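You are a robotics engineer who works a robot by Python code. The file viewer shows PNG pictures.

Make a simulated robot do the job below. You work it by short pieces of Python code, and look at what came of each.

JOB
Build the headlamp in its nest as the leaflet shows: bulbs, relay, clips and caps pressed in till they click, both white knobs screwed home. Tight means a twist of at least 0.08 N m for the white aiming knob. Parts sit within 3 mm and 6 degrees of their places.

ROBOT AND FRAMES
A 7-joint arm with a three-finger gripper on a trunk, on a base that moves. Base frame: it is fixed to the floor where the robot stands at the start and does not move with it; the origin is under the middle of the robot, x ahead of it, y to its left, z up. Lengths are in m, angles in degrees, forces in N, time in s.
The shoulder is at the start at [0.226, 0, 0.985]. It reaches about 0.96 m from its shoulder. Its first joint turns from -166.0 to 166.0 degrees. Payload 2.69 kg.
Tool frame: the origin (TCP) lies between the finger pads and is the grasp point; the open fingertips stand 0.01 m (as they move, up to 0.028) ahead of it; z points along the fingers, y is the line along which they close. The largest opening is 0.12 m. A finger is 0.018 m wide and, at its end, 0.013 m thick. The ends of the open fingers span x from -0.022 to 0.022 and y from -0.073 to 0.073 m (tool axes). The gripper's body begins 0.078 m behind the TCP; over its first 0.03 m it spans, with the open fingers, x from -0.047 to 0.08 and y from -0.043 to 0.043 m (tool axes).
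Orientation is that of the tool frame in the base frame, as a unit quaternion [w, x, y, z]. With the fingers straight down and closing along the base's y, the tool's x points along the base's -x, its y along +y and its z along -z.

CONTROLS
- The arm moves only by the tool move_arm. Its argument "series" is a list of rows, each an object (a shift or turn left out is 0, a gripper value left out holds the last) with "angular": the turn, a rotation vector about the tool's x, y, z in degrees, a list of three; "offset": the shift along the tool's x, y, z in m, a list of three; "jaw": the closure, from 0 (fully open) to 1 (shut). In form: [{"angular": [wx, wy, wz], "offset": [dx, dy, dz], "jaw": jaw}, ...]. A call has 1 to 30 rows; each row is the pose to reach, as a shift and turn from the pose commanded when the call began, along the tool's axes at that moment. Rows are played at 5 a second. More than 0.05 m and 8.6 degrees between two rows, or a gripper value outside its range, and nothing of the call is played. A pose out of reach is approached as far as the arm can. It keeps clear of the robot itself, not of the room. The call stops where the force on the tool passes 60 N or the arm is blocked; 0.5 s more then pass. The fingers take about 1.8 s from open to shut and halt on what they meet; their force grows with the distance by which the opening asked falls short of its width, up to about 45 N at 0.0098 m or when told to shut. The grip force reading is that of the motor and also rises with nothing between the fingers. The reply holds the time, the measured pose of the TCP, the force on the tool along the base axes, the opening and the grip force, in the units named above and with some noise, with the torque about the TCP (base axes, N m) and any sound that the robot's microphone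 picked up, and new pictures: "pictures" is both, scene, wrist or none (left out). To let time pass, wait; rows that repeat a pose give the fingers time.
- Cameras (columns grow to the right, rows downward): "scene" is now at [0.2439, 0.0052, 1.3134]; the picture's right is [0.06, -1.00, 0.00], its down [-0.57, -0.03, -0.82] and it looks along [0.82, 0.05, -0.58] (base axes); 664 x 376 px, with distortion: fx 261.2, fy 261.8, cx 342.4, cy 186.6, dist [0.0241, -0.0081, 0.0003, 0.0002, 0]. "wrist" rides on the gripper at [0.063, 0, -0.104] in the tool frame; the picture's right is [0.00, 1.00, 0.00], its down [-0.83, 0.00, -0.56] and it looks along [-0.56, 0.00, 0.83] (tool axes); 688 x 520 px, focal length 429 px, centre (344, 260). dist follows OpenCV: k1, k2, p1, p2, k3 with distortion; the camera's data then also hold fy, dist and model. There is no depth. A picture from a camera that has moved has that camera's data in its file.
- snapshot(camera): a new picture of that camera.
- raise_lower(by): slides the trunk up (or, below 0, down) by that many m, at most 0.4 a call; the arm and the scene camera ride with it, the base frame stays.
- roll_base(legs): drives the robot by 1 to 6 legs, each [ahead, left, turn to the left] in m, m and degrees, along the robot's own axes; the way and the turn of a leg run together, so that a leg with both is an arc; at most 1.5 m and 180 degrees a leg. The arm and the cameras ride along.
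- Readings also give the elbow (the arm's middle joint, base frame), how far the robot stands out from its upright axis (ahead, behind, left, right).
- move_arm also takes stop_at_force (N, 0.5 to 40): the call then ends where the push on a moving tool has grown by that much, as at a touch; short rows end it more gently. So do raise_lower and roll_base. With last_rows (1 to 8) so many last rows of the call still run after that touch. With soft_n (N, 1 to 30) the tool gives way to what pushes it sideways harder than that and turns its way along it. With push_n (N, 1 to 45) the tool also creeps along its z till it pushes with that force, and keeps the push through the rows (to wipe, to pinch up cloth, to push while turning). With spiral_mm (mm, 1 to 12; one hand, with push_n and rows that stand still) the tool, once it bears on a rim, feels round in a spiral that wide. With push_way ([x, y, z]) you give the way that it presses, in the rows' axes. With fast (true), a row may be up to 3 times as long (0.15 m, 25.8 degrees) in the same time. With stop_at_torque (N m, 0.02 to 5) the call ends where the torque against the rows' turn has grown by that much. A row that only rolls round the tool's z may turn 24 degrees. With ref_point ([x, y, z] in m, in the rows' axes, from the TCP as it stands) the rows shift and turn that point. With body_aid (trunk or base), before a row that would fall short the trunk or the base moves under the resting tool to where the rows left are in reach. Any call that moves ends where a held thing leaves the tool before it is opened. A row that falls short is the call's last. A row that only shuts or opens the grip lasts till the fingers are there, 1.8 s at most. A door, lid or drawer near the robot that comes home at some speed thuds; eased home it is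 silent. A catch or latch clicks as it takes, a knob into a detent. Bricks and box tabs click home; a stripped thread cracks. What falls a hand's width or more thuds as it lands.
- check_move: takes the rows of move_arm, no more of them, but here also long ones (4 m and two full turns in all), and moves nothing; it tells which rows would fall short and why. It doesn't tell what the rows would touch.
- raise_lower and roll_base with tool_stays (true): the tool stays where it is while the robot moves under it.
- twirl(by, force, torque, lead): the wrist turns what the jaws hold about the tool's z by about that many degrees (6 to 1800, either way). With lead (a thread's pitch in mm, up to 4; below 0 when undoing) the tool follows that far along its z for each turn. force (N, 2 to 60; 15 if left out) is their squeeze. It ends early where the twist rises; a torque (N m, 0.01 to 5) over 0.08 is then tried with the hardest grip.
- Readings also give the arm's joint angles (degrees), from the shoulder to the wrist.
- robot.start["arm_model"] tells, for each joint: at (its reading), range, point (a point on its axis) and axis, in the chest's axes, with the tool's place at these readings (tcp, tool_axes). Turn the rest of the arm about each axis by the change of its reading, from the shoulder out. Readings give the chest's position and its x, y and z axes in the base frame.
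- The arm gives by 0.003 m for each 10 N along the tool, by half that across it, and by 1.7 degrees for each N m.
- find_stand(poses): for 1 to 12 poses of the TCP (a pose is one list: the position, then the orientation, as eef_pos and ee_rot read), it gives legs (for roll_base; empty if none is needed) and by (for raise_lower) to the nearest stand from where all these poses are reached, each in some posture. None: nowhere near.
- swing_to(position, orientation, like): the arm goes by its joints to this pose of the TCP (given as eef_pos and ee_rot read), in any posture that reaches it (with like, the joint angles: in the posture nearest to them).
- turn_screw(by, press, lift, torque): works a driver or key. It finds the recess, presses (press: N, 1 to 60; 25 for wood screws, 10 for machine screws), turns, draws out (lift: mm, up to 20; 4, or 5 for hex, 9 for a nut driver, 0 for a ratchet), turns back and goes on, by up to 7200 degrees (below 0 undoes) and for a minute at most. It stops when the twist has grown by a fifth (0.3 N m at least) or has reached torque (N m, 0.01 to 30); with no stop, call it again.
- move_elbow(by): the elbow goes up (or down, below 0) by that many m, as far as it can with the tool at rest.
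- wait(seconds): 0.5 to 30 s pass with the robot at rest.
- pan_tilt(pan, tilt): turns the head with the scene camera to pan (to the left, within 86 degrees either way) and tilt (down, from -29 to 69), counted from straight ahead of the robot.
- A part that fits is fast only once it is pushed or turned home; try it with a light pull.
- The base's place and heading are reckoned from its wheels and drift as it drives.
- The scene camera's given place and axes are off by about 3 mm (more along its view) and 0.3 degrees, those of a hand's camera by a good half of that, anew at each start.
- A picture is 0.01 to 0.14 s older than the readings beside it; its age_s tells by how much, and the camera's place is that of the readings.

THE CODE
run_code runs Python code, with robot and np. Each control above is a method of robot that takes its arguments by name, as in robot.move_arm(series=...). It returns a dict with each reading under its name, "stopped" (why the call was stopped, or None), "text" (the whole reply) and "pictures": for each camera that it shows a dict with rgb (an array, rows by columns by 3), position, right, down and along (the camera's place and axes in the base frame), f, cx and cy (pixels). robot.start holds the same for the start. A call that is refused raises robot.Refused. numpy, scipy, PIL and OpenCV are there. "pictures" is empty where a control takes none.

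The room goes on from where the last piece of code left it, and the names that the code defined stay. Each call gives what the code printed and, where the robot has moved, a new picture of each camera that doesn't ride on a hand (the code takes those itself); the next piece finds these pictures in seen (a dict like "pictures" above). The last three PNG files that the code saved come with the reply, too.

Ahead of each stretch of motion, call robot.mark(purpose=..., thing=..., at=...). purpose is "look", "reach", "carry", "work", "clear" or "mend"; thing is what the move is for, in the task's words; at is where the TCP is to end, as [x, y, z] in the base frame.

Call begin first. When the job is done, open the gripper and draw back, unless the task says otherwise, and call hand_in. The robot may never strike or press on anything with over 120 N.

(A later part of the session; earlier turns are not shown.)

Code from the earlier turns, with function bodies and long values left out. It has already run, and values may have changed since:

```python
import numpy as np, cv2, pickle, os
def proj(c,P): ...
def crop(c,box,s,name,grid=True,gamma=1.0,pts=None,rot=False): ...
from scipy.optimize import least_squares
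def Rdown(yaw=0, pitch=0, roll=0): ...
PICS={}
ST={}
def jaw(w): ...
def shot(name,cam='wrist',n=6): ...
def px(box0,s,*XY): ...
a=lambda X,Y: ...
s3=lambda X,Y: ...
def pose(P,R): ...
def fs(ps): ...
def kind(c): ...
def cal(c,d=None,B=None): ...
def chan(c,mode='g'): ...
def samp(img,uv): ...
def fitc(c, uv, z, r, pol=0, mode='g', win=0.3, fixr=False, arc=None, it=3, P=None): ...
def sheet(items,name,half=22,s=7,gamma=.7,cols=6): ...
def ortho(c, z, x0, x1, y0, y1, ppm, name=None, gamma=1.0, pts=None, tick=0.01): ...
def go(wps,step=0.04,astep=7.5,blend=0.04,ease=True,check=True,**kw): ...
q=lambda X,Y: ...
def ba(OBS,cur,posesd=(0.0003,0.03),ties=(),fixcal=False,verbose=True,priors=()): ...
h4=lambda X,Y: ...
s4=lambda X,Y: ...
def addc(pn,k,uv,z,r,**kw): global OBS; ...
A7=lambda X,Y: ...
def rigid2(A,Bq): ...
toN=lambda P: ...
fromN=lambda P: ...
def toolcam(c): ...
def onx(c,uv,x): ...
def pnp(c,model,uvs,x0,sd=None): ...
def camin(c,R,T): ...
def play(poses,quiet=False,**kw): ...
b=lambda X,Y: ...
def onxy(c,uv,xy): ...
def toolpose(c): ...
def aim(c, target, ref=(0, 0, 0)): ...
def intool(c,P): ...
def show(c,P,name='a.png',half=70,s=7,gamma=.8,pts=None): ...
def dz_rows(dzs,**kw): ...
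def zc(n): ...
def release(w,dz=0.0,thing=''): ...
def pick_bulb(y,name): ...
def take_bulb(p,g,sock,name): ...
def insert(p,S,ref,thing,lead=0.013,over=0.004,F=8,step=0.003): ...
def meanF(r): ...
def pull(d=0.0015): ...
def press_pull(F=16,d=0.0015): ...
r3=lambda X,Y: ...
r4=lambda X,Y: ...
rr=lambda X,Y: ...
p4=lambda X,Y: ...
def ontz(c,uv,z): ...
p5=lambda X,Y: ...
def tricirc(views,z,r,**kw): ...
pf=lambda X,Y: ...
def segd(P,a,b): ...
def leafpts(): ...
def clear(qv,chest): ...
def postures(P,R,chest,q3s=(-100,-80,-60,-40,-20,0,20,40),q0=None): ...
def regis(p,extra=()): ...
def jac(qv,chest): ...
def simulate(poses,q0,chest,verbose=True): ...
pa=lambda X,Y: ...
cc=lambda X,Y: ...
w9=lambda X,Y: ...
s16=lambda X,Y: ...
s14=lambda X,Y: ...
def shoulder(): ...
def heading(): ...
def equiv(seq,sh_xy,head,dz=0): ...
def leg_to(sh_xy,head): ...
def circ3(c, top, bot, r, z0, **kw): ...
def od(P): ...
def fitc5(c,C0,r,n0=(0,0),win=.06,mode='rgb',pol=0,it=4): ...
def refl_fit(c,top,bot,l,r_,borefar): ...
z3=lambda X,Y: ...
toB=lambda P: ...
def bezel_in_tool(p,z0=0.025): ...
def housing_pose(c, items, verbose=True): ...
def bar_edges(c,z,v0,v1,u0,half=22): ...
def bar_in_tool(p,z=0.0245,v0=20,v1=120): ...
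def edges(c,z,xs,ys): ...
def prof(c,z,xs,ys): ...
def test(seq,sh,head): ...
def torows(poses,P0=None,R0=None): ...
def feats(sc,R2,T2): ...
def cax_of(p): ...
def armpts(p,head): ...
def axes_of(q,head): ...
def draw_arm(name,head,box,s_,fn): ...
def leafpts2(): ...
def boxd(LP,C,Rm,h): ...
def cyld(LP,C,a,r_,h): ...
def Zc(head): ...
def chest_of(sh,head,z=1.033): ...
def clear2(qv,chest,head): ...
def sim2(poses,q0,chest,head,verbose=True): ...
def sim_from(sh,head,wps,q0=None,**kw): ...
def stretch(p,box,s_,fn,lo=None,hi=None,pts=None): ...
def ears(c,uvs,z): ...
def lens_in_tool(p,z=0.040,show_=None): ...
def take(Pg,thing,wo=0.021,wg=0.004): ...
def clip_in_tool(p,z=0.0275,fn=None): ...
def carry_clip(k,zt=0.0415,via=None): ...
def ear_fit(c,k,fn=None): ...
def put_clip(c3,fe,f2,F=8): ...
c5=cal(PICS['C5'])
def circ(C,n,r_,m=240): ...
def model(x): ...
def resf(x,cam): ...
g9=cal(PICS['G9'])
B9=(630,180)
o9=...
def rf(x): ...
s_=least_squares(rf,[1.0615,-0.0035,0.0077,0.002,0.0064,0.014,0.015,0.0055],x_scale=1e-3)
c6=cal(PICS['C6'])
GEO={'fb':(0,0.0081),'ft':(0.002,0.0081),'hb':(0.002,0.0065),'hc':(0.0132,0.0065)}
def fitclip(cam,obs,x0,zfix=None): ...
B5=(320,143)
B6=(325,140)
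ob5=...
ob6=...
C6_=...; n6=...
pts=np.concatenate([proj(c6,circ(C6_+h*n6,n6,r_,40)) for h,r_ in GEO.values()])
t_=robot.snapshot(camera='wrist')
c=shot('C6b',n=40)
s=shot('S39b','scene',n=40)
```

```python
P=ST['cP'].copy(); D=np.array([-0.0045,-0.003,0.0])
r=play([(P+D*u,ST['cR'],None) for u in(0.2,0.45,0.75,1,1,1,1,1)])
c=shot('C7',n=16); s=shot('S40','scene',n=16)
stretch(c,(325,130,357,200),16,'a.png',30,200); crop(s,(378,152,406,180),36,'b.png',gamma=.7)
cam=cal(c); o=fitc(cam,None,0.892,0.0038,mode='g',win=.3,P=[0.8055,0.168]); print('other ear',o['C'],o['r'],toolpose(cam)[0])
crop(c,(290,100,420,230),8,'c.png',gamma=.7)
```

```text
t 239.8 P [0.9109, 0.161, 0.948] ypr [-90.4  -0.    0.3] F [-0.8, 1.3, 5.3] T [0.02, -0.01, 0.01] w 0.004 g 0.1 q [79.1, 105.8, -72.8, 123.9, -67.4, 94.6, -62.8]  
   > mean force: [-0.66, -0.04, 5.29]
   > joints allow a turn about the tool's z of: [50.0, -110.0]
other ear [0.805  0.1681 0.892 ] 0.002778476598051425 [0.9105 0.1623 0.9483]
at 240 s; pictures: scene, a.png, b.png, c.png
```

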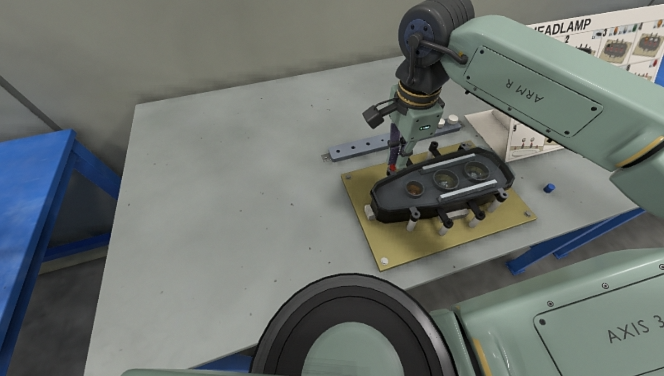

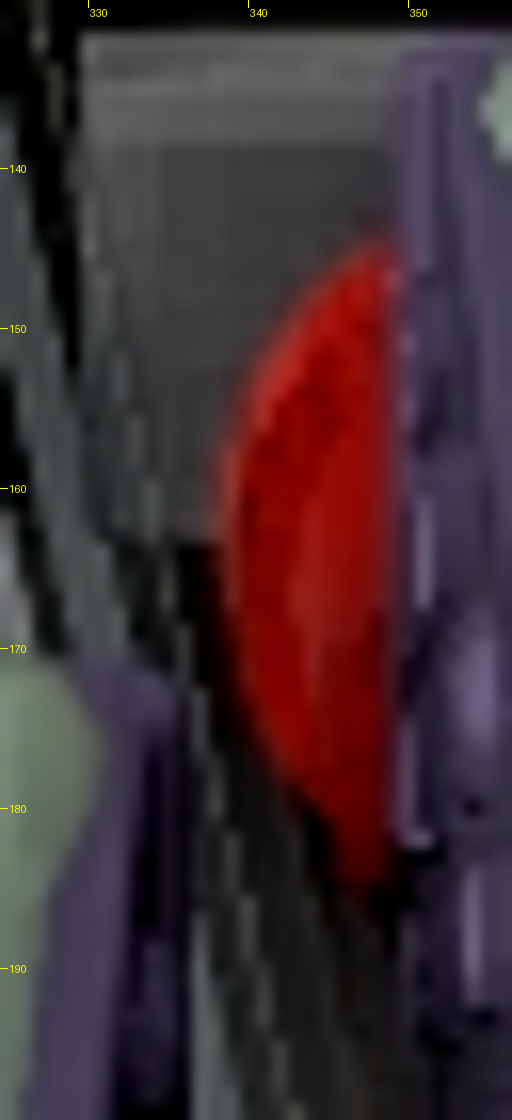

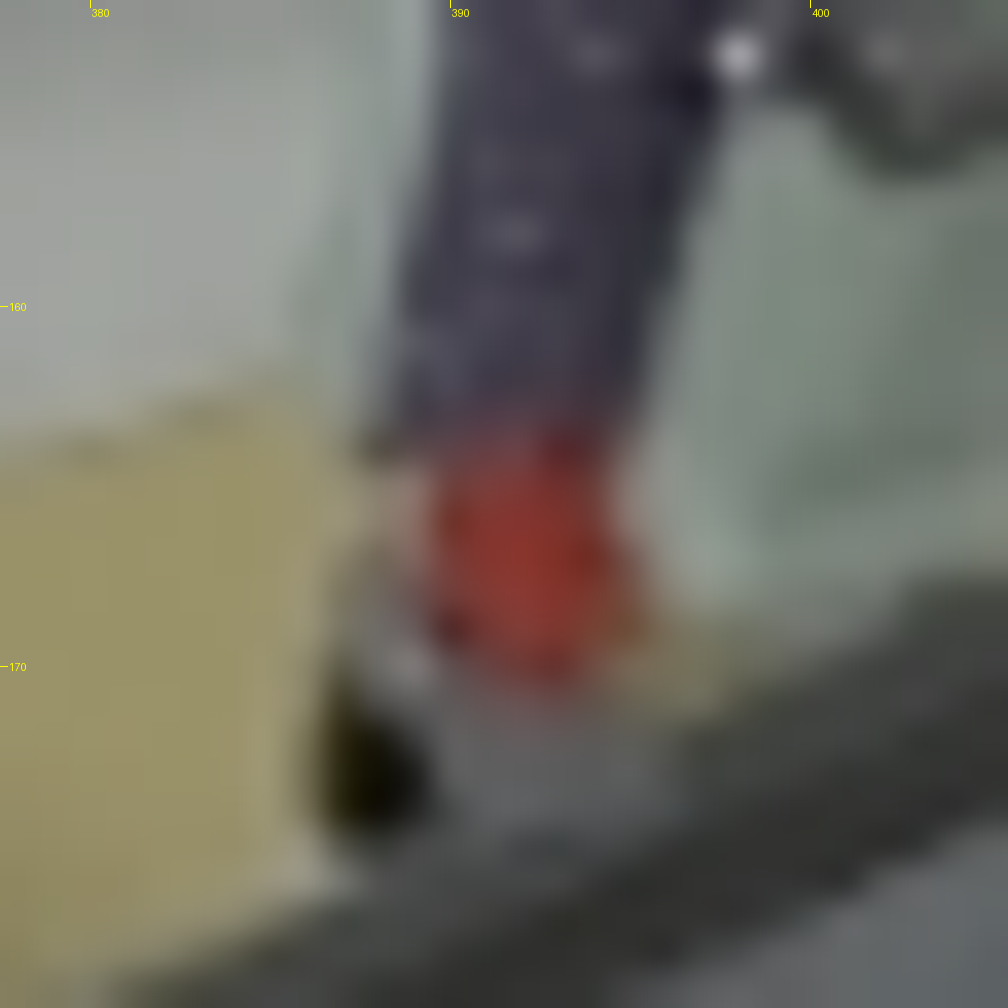

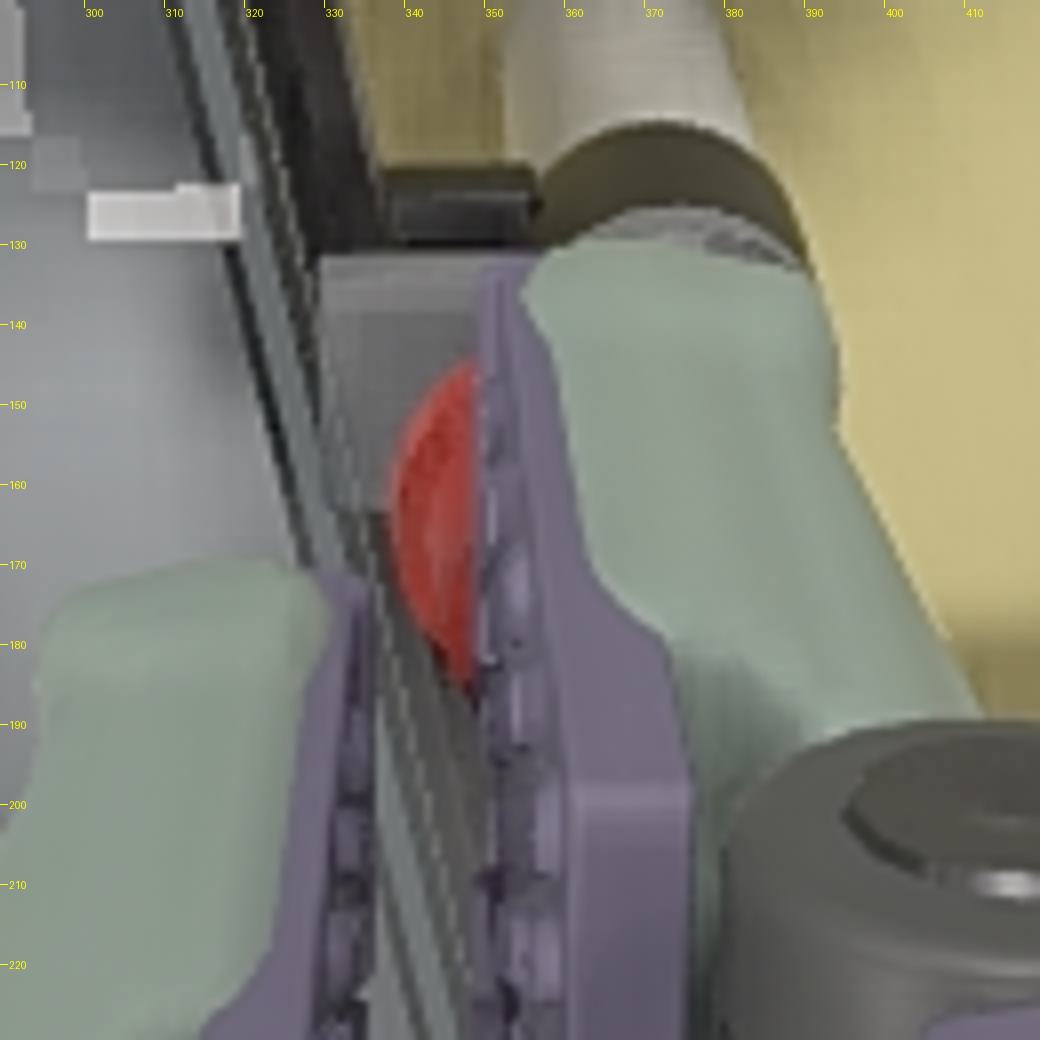

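```python
P=ST['cP'].copy(); D=np.array([-0.005,0.0,0.0001])
r=play([(P+D*u,ST['cR'],None) for u in(0.2,0.45,0.75,1,1,1,1,1)])
c=shot('C8',n=16); s=shot('S41','scene',n=16)
stretch(c,(325,130,357,200),16,'a.png',30,200); crop(s,(378,152,406,180),36,'b.png',gamma=.7)
cam=cal(c); print(toolpose(cam)[0])
crop(c,(290,100,420,230),8,'c.png',gamma=.7)
```

```text
t 241.5 P [0.9046, 0.1611, 0.9484] ypr [-90.3  -0.1   0.4] F [0.1, -0.7, 5.0] T [0.03, -0.06, 0.03] w 0.004 g 0.1 q [80.0, 105.6, -72.4, 124.7, -67.3, 94.6, -62.8]  
   > mean force: [0.04, 0.13, 5.6]
   > joints allow a turn about the tool's z of: [50.0, -110.0]
[0.9055 0.1608 0.9462]
at 242 s; pictures: scene, a.png, b.png, c.png
```

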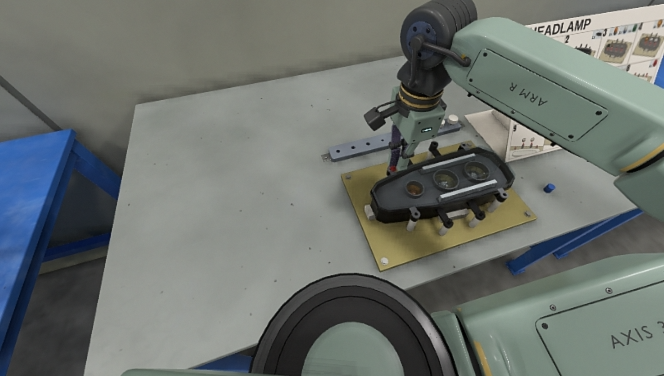

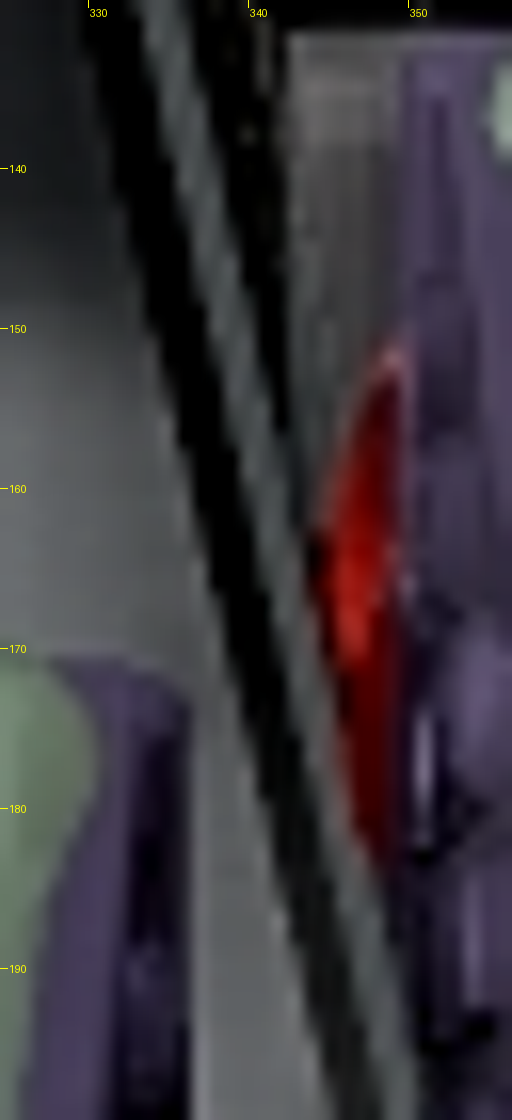

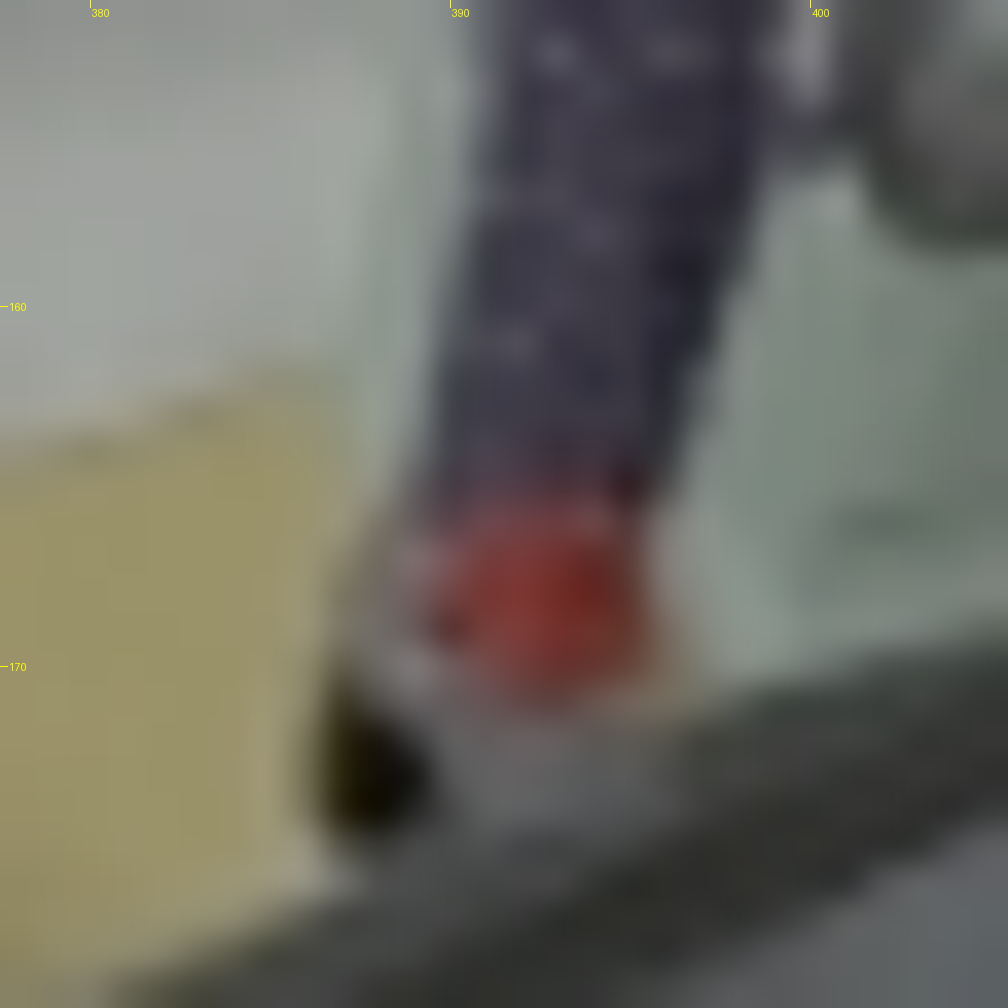

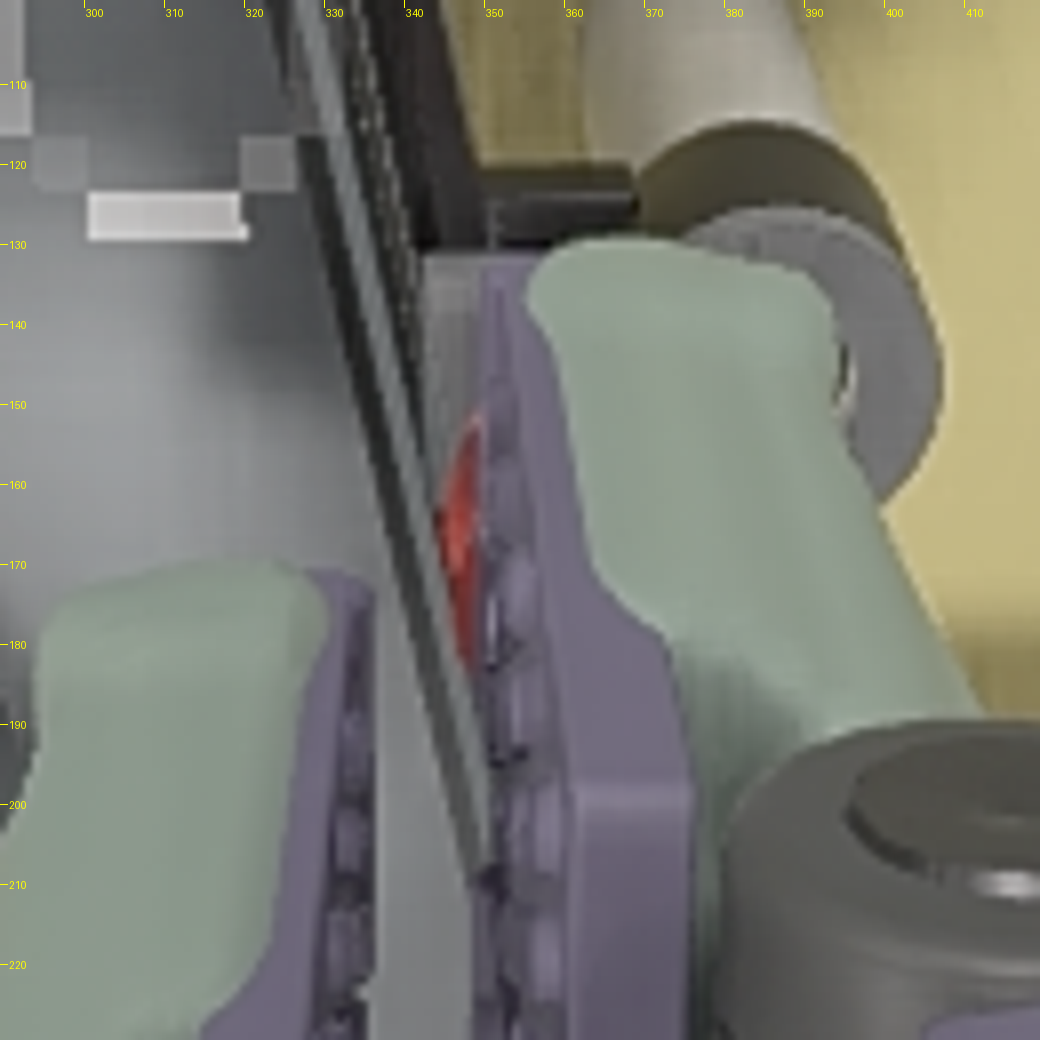

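```python
P=ST['cP'].copy(); D=np.array([-0.005,0.0,0.0])
r=play([(P+D*u,ST['cR'],None) for u in(0.2,0.45,0.75,1,1,1,1)])
c=shot('C9',n=12); s=shot('S42','scene',n=16)
crop(s,(378,152,406,180),36,'b.png',gamma=.7)
cam=cal(c); print(toolpose(cam)[0])
crop(c,(300,100,430,230),8,'c.png',gamma=.7)
```

```text
t 243.0 P [0.9, 0.1607, 0.9477] ypr [-90.3  -0.1   0.4] F [-0.9, -0.1, 7.2] T [0.06, -0.02, 0.0] w 0.004 g 0.1 q [80.9, 105.4, -72.0, 125.4, -67.2, 94.7, -63.0]  
   > mean force: [-0.96, 0.28, 7.71]
   > joints allow a turn about the tool's z of: [50.0, -110.0]
[0.9009 0.161  0.9474]
at 243 s; pictures: scene, b.png, c.png
```

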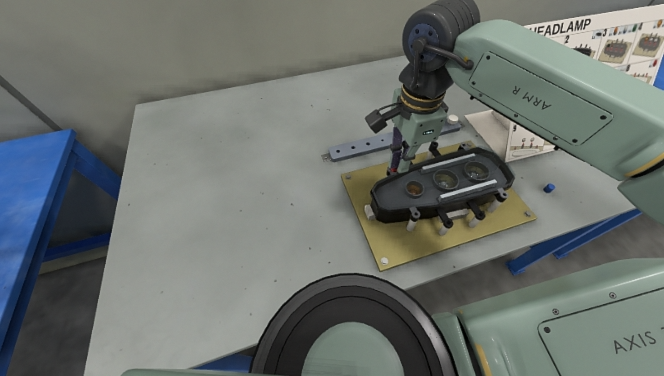

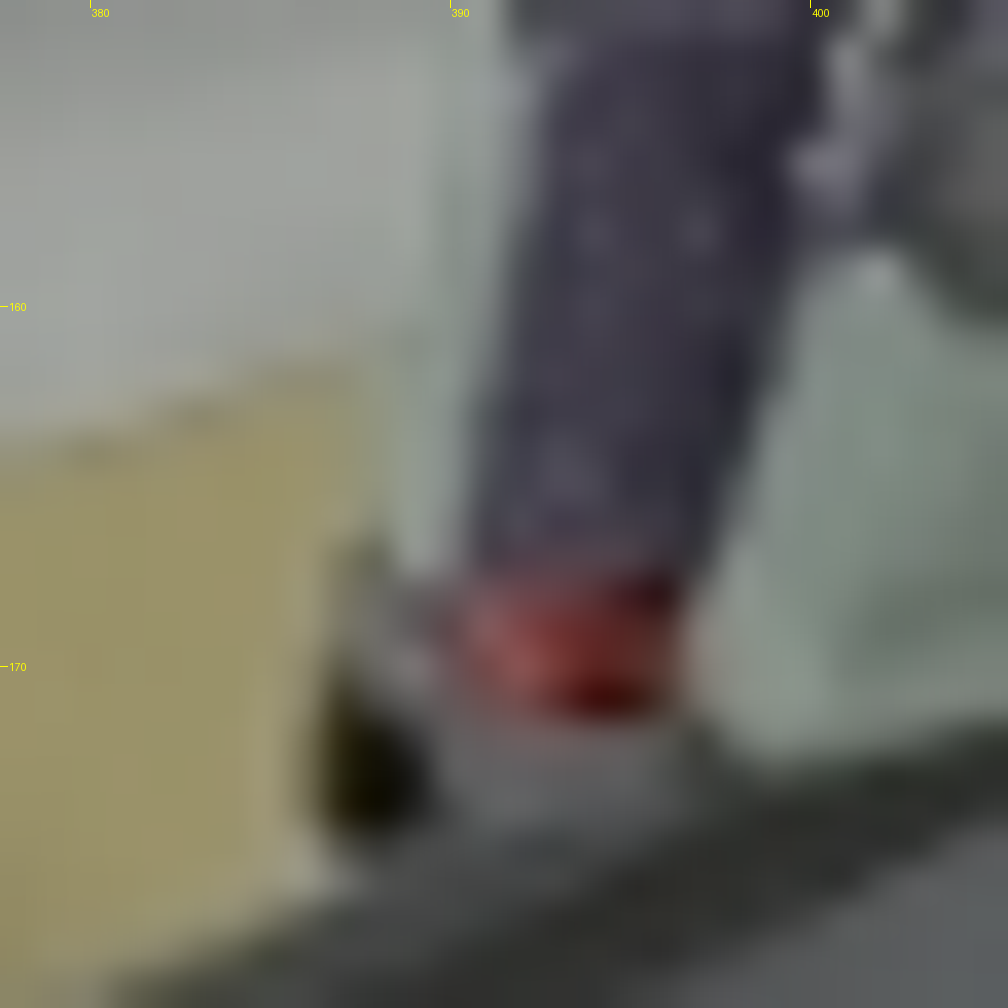

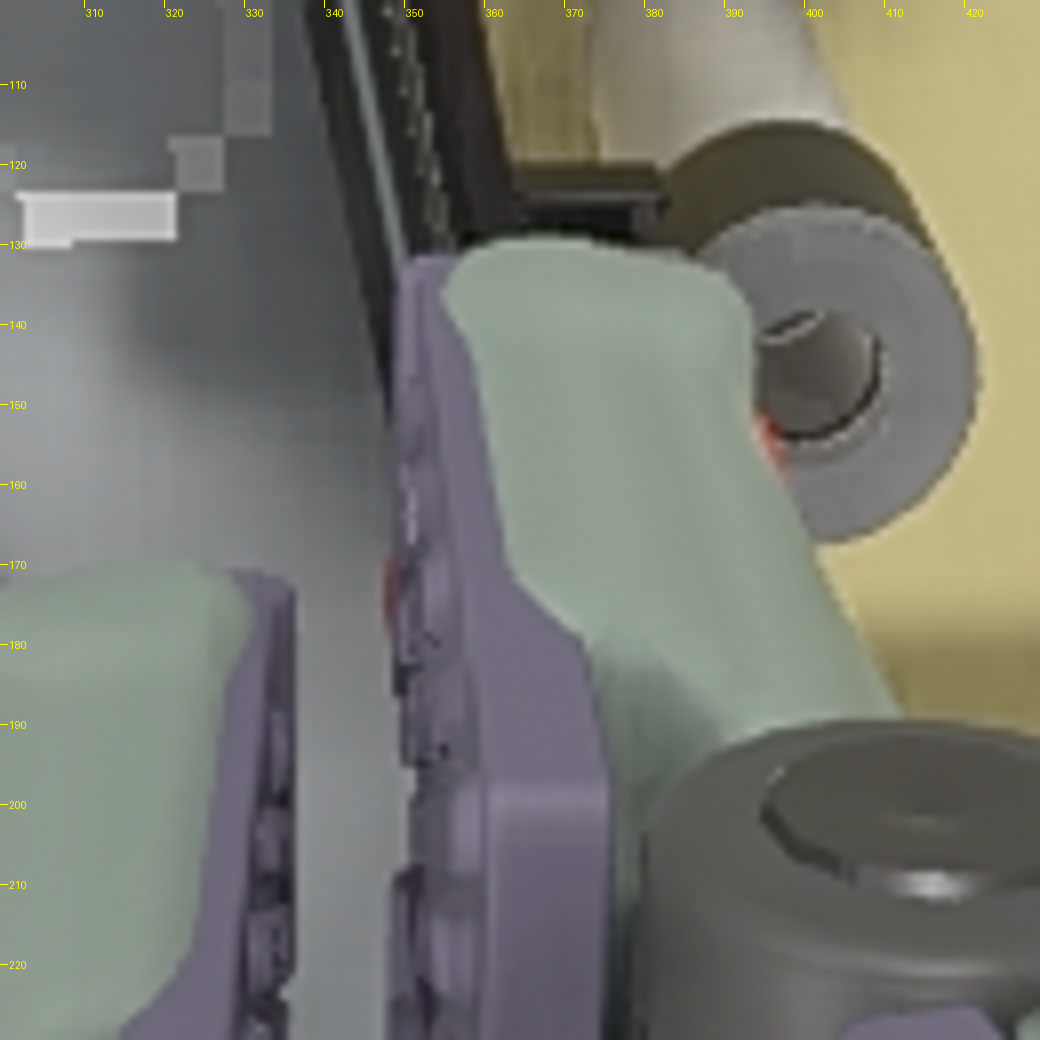

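```python
P=ST['cP'].copy(); D=np.array([-0.0055,0.0,0.0003])
r=play([(P+D*u,ST['cR'],None) for u in(0.2,0.45,0.75,1,1,1,1)])
c=shot('C10',n=12); s=shot('S43','scene',n=16)
crop(s,(378,152,406,180),36,'b.png',gamma=.7)
cam=cal(c); print(toolpose(cam)[0])
crop(c,(320,100,450,230),8,'c.png',gamma=.7)
```

```text
t 244.5 P [0.894, 0.1614, 0.9471] ypr [-90.4  -0.2   0.2] F [0.4, -0.1, 2.8] T [-0.01, -0.02, -0.01] w 0.004 g 0.1 q [81.7, 105.3, -71.8, 126.2, -67.0, 94.9, -63.0]  
   > mean force: [-0.66, -0.01, 2.3]
   > joints allow a turn about the tool's z of: [50.0, -110.0]
[0.8961 0.1612 0.9458]
at 245 s; pictures: scene, b.png, c.png
```

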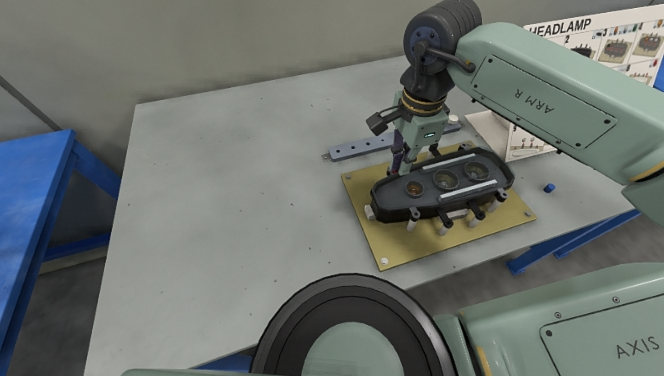

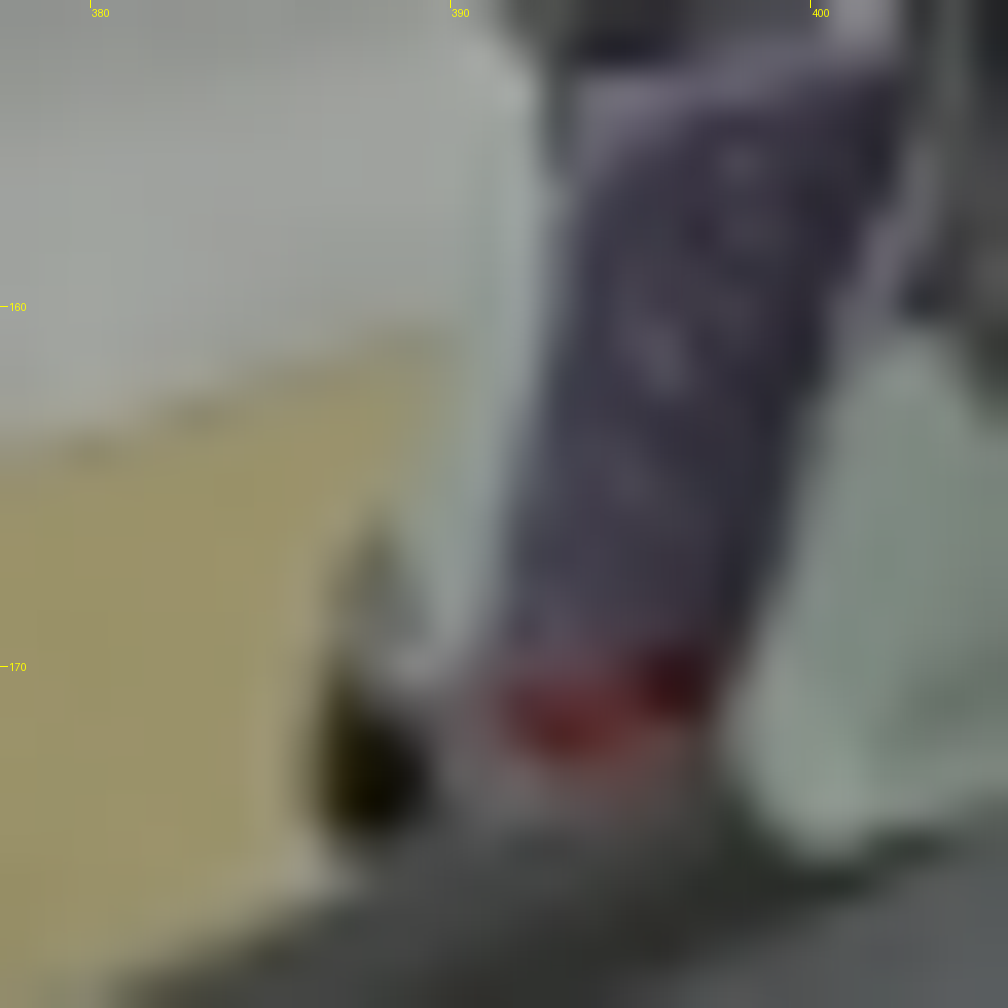

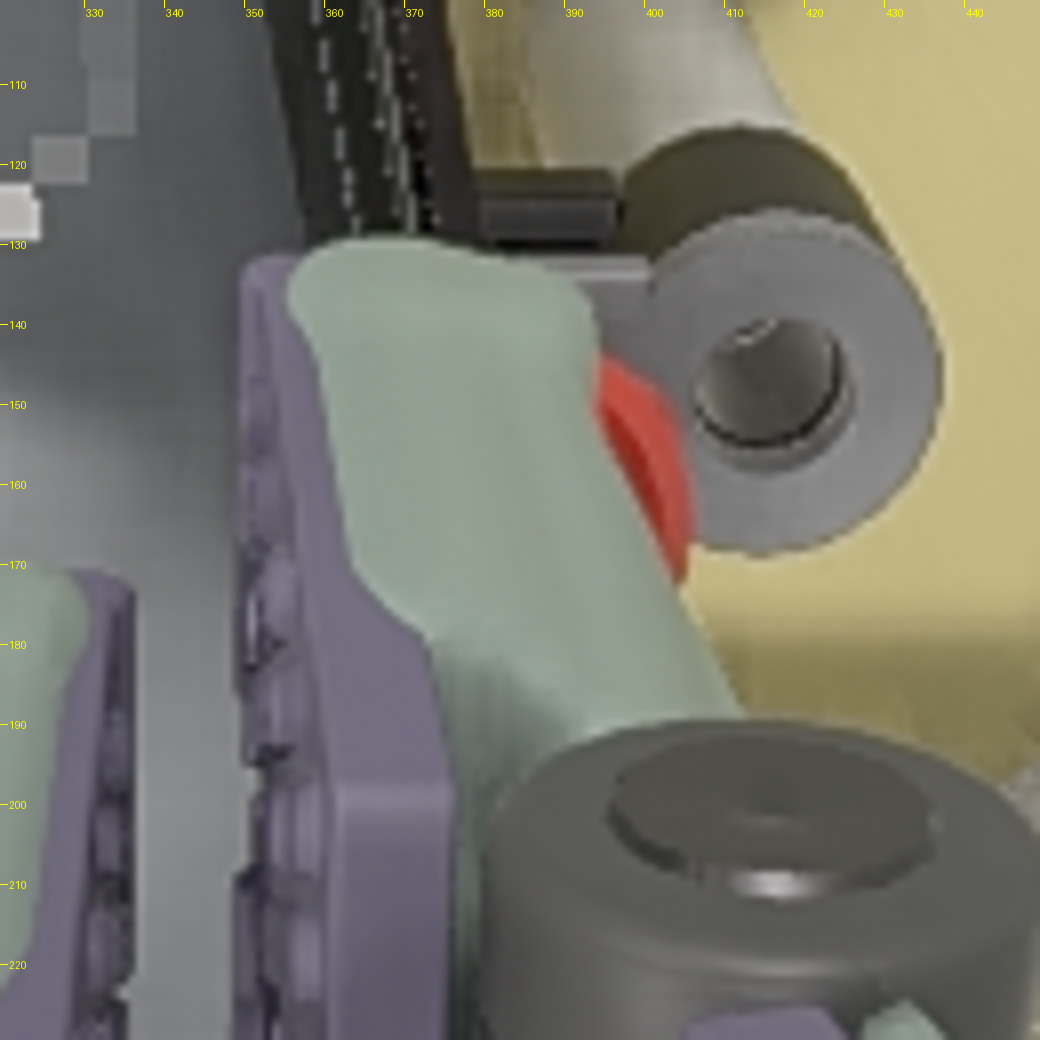

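```python
P=ST['cP'].copy(); D=np.array([-0.0025,0.0,-0.0008])
r=play([(P+D*u,ST['cR'],None) for u in(0.3,0.65,1,1,1,1,1)])
c=shot('C11',n=12)
cam=cal(c); print(toolpose(cam)[0])
crop(c,(330,100,460,230),8,'c.png',gamma=.7)
```

```text
t 246.0 P [0.8917, 0.1607, 0.9473] ypr [-90.4  -0.2   0.2] F [-0.1, -0.4, 0.5] T [-0.02, 0.03, 0.04] w 0.0045 g 0.1 q [82.3, 105.1, -71.7, 126.7, -67.1, 94.8, -63.1]  
   > mean force: [0.1, -0.12, 0.28]
   > joints allow a turn about the tool's z of: [50.0, -110.0]
[0.8917 0.1619 0.9453]
at 246 s; pictures: scene, c.png
```

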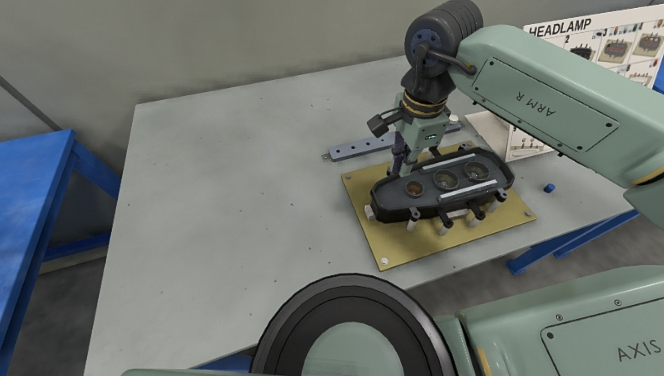

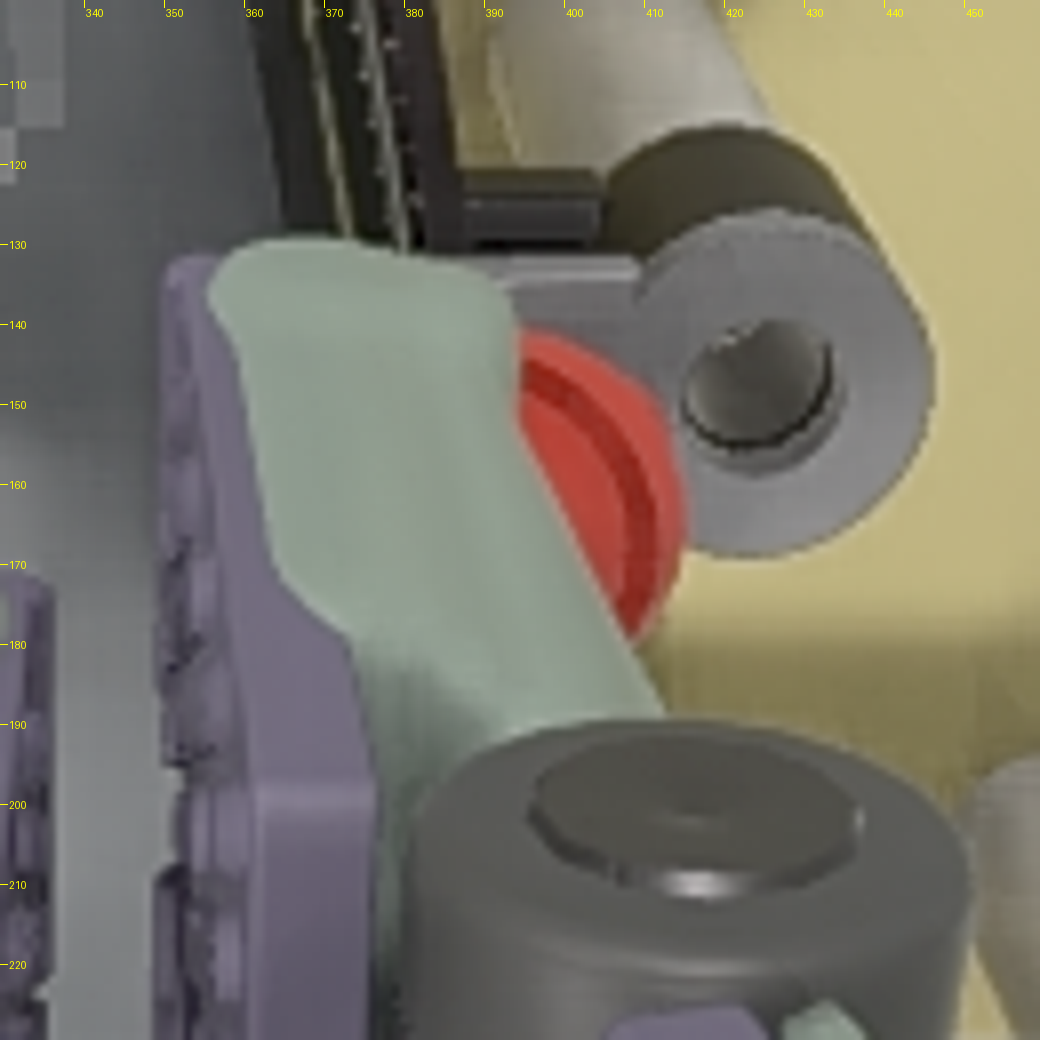

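```python
P=ST['cP'].copy()
robot.mark(purpose='mend',thing='red clip',at=[float(x) for x in P+[0.012,0.004,0.014]])
r=play([(P+[0,0,0.003],ST['cR'],None),(P+[0.001,0,0.008],ST['cR'],None),(P+[0.006,0.002,0.012],ST['cR'],jaw(0.018)),(P+[0.012,0.004,0.014],ST['cR'],jaw(0.034)),(P+[0.012,0.004,0.014],ST['cR'],jaw(0.034))])
c=shot('C12',n=12); s=shot('S44','scene',n=16)
cam=cal(c); print(toolpose(cam)[0])
crop(c,(310,110,410,200),12,'a.png',gamma=.7); crop(s,(378,152,406,180),36,'b.png',gamma=.7)
```

```text
t 247.1 P [0.9032, 0.1647, 0.9588] ypr [-90.4  -0.1   0.1] F [0.8, -0.1, 0.0] T [-0.01, 0.04, -0.02] w 0.0338 g 0.2 q [80.0, 106.4, -70.8, 124.5, -65.7, 95.6, -62.4]  
   > joints allow a turn about the tool's z of: [40.0, -110.0]
[0.9046 0.1658 0.9584]
at 247 s; pictures: scene, a.png, b.png
```

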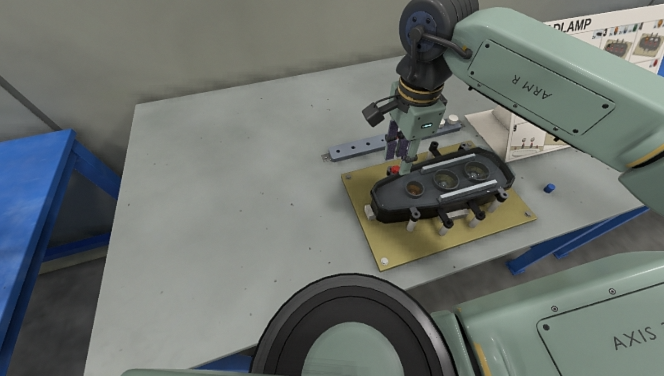

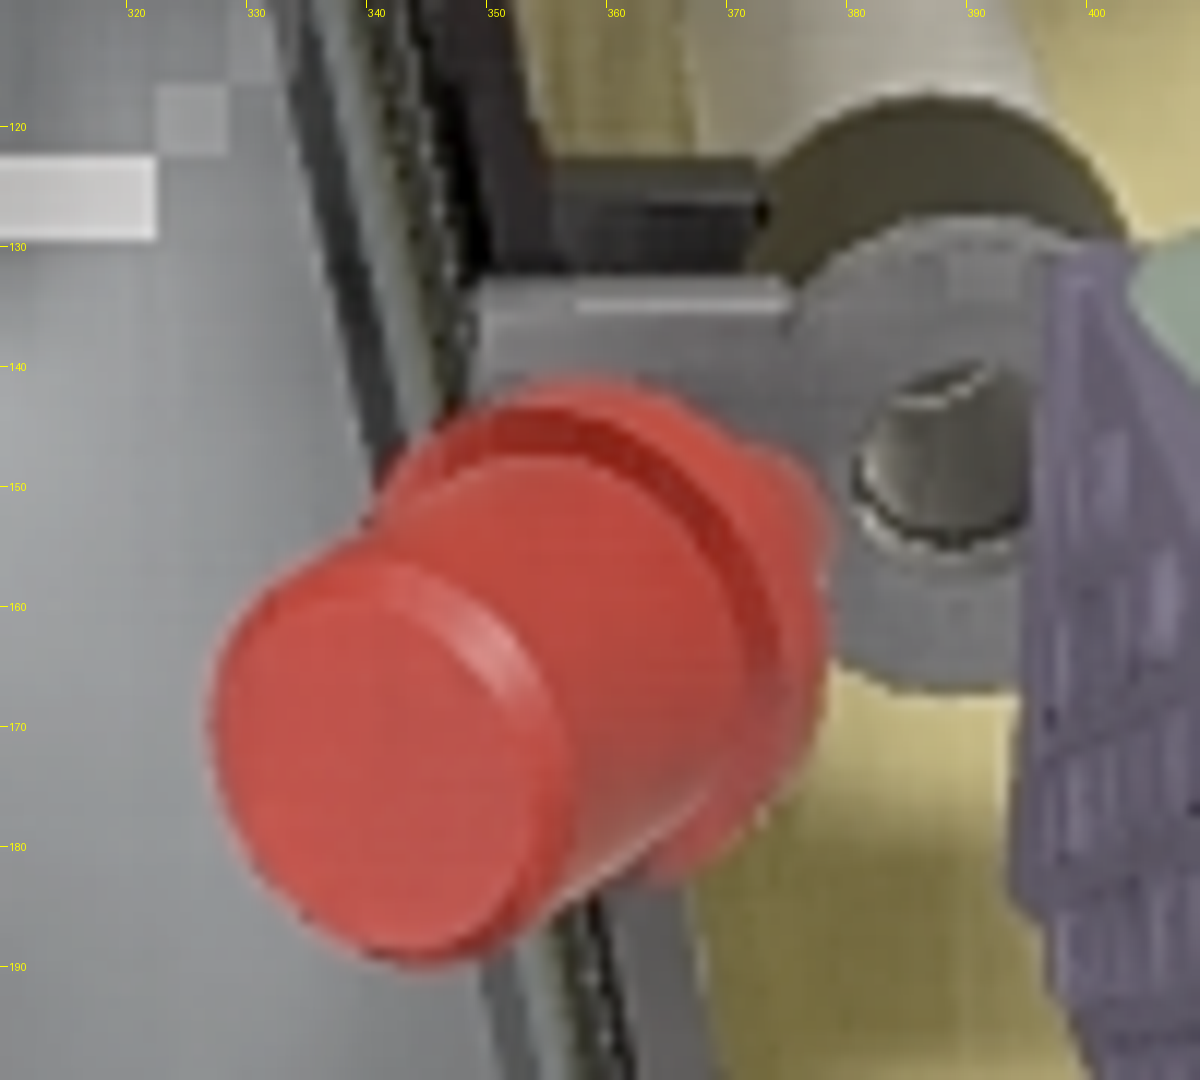

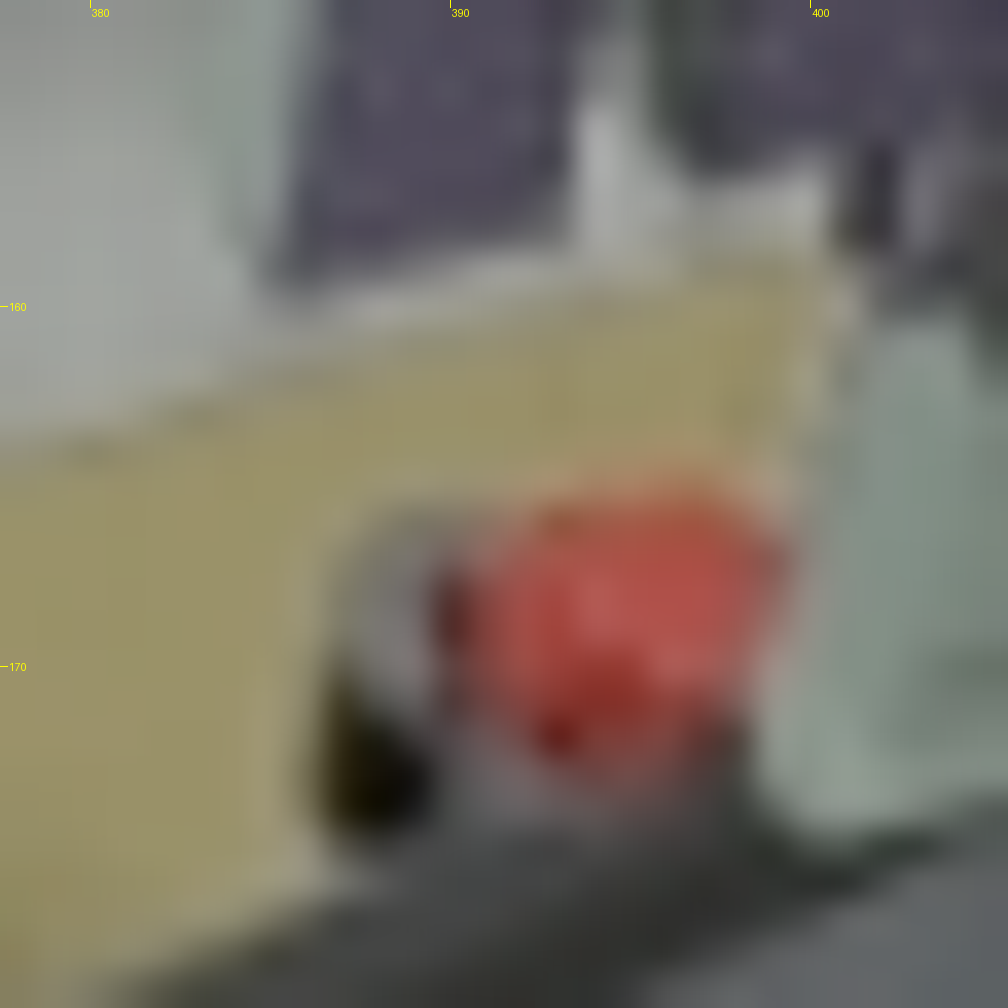

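```python
c12=cal(PICS['C12']); B=(310,110)
GEO['tp']=(0.0142,0.0055); GEO['tip']=(-0.010,0.003)
ob=[('fb',px(B,12,590,381,690,405,826,600,822,690,770,815,680,880)),('ft',px(B,12,530,407,620,425,710,490,768,590,778,660,440,445,390,490)),('hb',px(B,12,535,456,620,475,700,550,738,640)),('hc',px(B,12,360,550,450,580,530,660,572,760,565,860,500,945,420,968,215,660,260,585)),('tp',px(B,12,385,597,450,630,505,700,535,790,515,885,440,950,330,935,250,850,212,740))]
Cc,nc=fitclip(c12,ob,[0.911,0.169,0.902,0.0,-0.5])
Cc,nc=fitclip(c12,ob,[0.911,0.169,0.902,0.0,-0.5],0.9015)
pts=np.concatenate([proj(c12,circ(Cc+h*nc,nc,r_,40)) for h,r_ in GEO.values()]); crop(c12,(310,110,410,200),12,'a.png',gamma=.7,pts=pts)
eh=fitc(c12,(389.5,148.5),0.892,0.0038,mode='g',win=.2,arc=(90,270),fixr=True); print('hole',eh['C'],'top',Cc+0.0142*nc,'tip',Cc-0.0105*nc)
o=fitc(c12,None,0.892,0.008,mode='rgb',win=.2,P=[0.8055,0.168],arc=(110,250)); print('other ear',o['C'],o['r'])
```

```text
C [0.9108 0.1674 0.9036] n [-0.5121  0.0384  0.8581] lean 30.9 rms 0.5
C [0.9109 0.1667 0.9016] n [-0.5156  0.0306  0.8563] lean 31.1 rms 0.54
hole [0.9242 0.1691 0.892 ] top [0.9036 0.1672 0.9137] tip [0.9163 0.1664 0.8926]
other ear [0.8064 0.1677 0.892 ] 0.007939370123219531
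at 247 s; pictures: a.png
```

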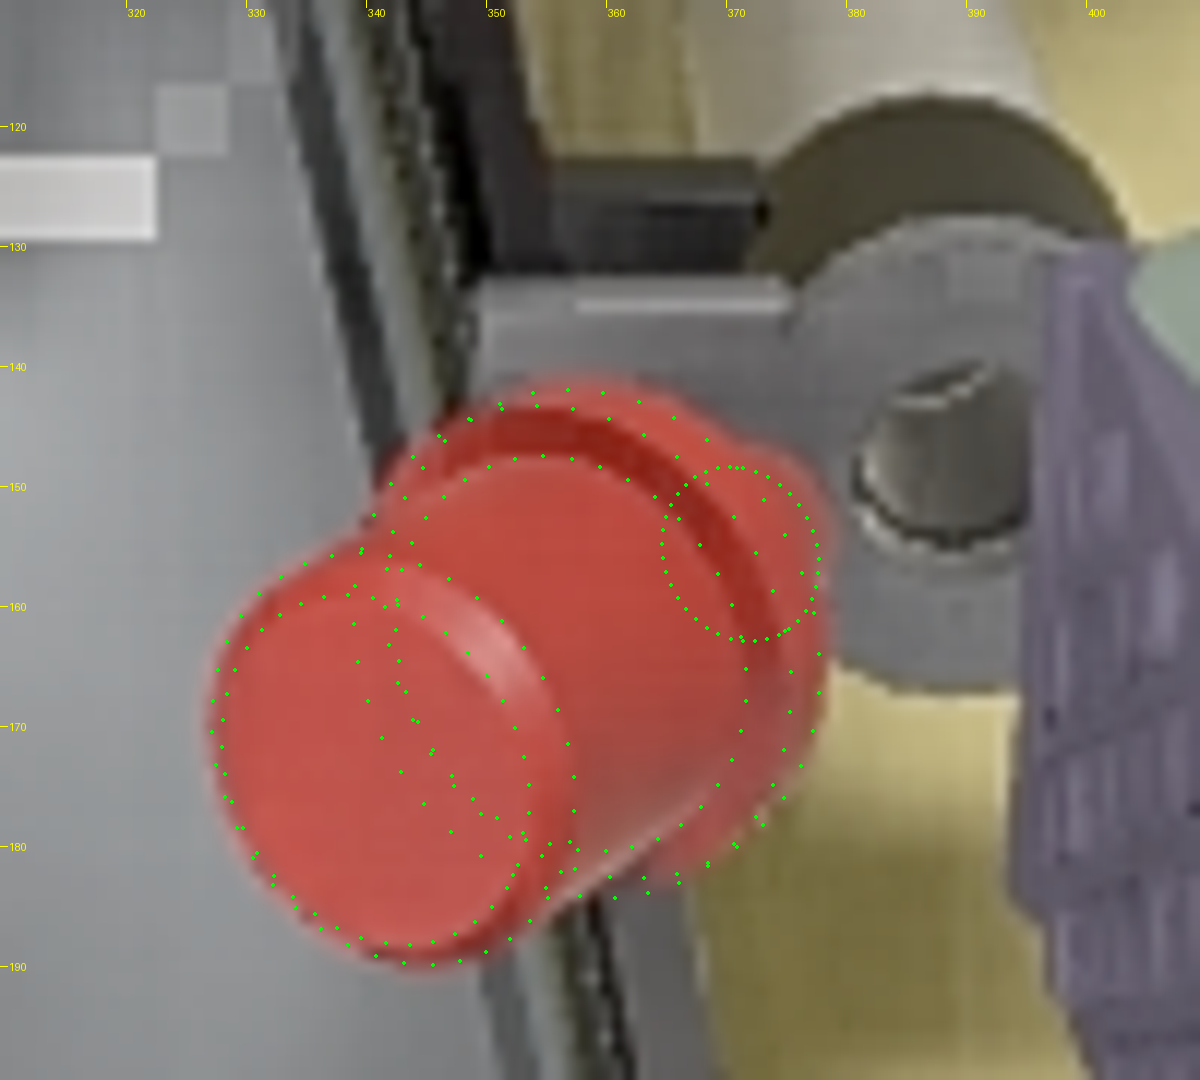

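```python
Cc=np.array([0.9109,0.167,0.9025]); nc=np.array([-0.514,0.035,0.857]); top=Cc+0.0142*nc
Rr=Rdown(0,20); print(Rr)
edge=top-0.007*nc; ref=np.array([0.001,0.0005,0.0315])
Pg=aim(c12,edge-Rr@ref); print(Pg)
Pp=Pg-0.02*Rr[:,2]
wps=[(ST['cP']+[-0.004,0,0.008],Rdown(-45,8),jaw(0.03)),(Pp-0.004*Rr[:,2],Rdown(-3,19),None),(Pp,Rr,None)]
robot.mark(purpose='mend',thing='red clip',at=[float(x) for x in Pg])
r=go(wps,blend=0.005,astep=8)
c=shot('C13',n=12); cam=cal(c); print(toolpose(cam)[0],Pp)
crop(c,(0,0,688,520),2,'a.png',gamma=.7); show(cam,Cc,'b.png',half=45,s=12,pts=np.concatenate([proj(cam,circ(Cc+h*nc,nc,r_,40)) for h,r_ in GEO.values()]))
```

```text
[[-0.9397  0.      0.342 ]
 [ 0.      1.      0.    ]
 [-0.342   0.     -0.9397]]
[0.8975 0.1648 0.9415]
t 250.2 P [0.891, 0.1679, 0.9579] ypr [ 0.2 20.   0.1] F [-0.1, 0.4, -0.7] T [-0.01, -0.02, 0.05] w 0.0307 g 0.1 q [89.2, 88.7, -60.4, 137.6, -78.1, 93.0, -151.4]  
   > joints allow a turn about the tool's z of: [200.0, -20.0]
[0.8904 0.1661 0.9571] [0.8906 0.1648 0.9603]
at 250 s; pictures: scene, a.png, b.png
```

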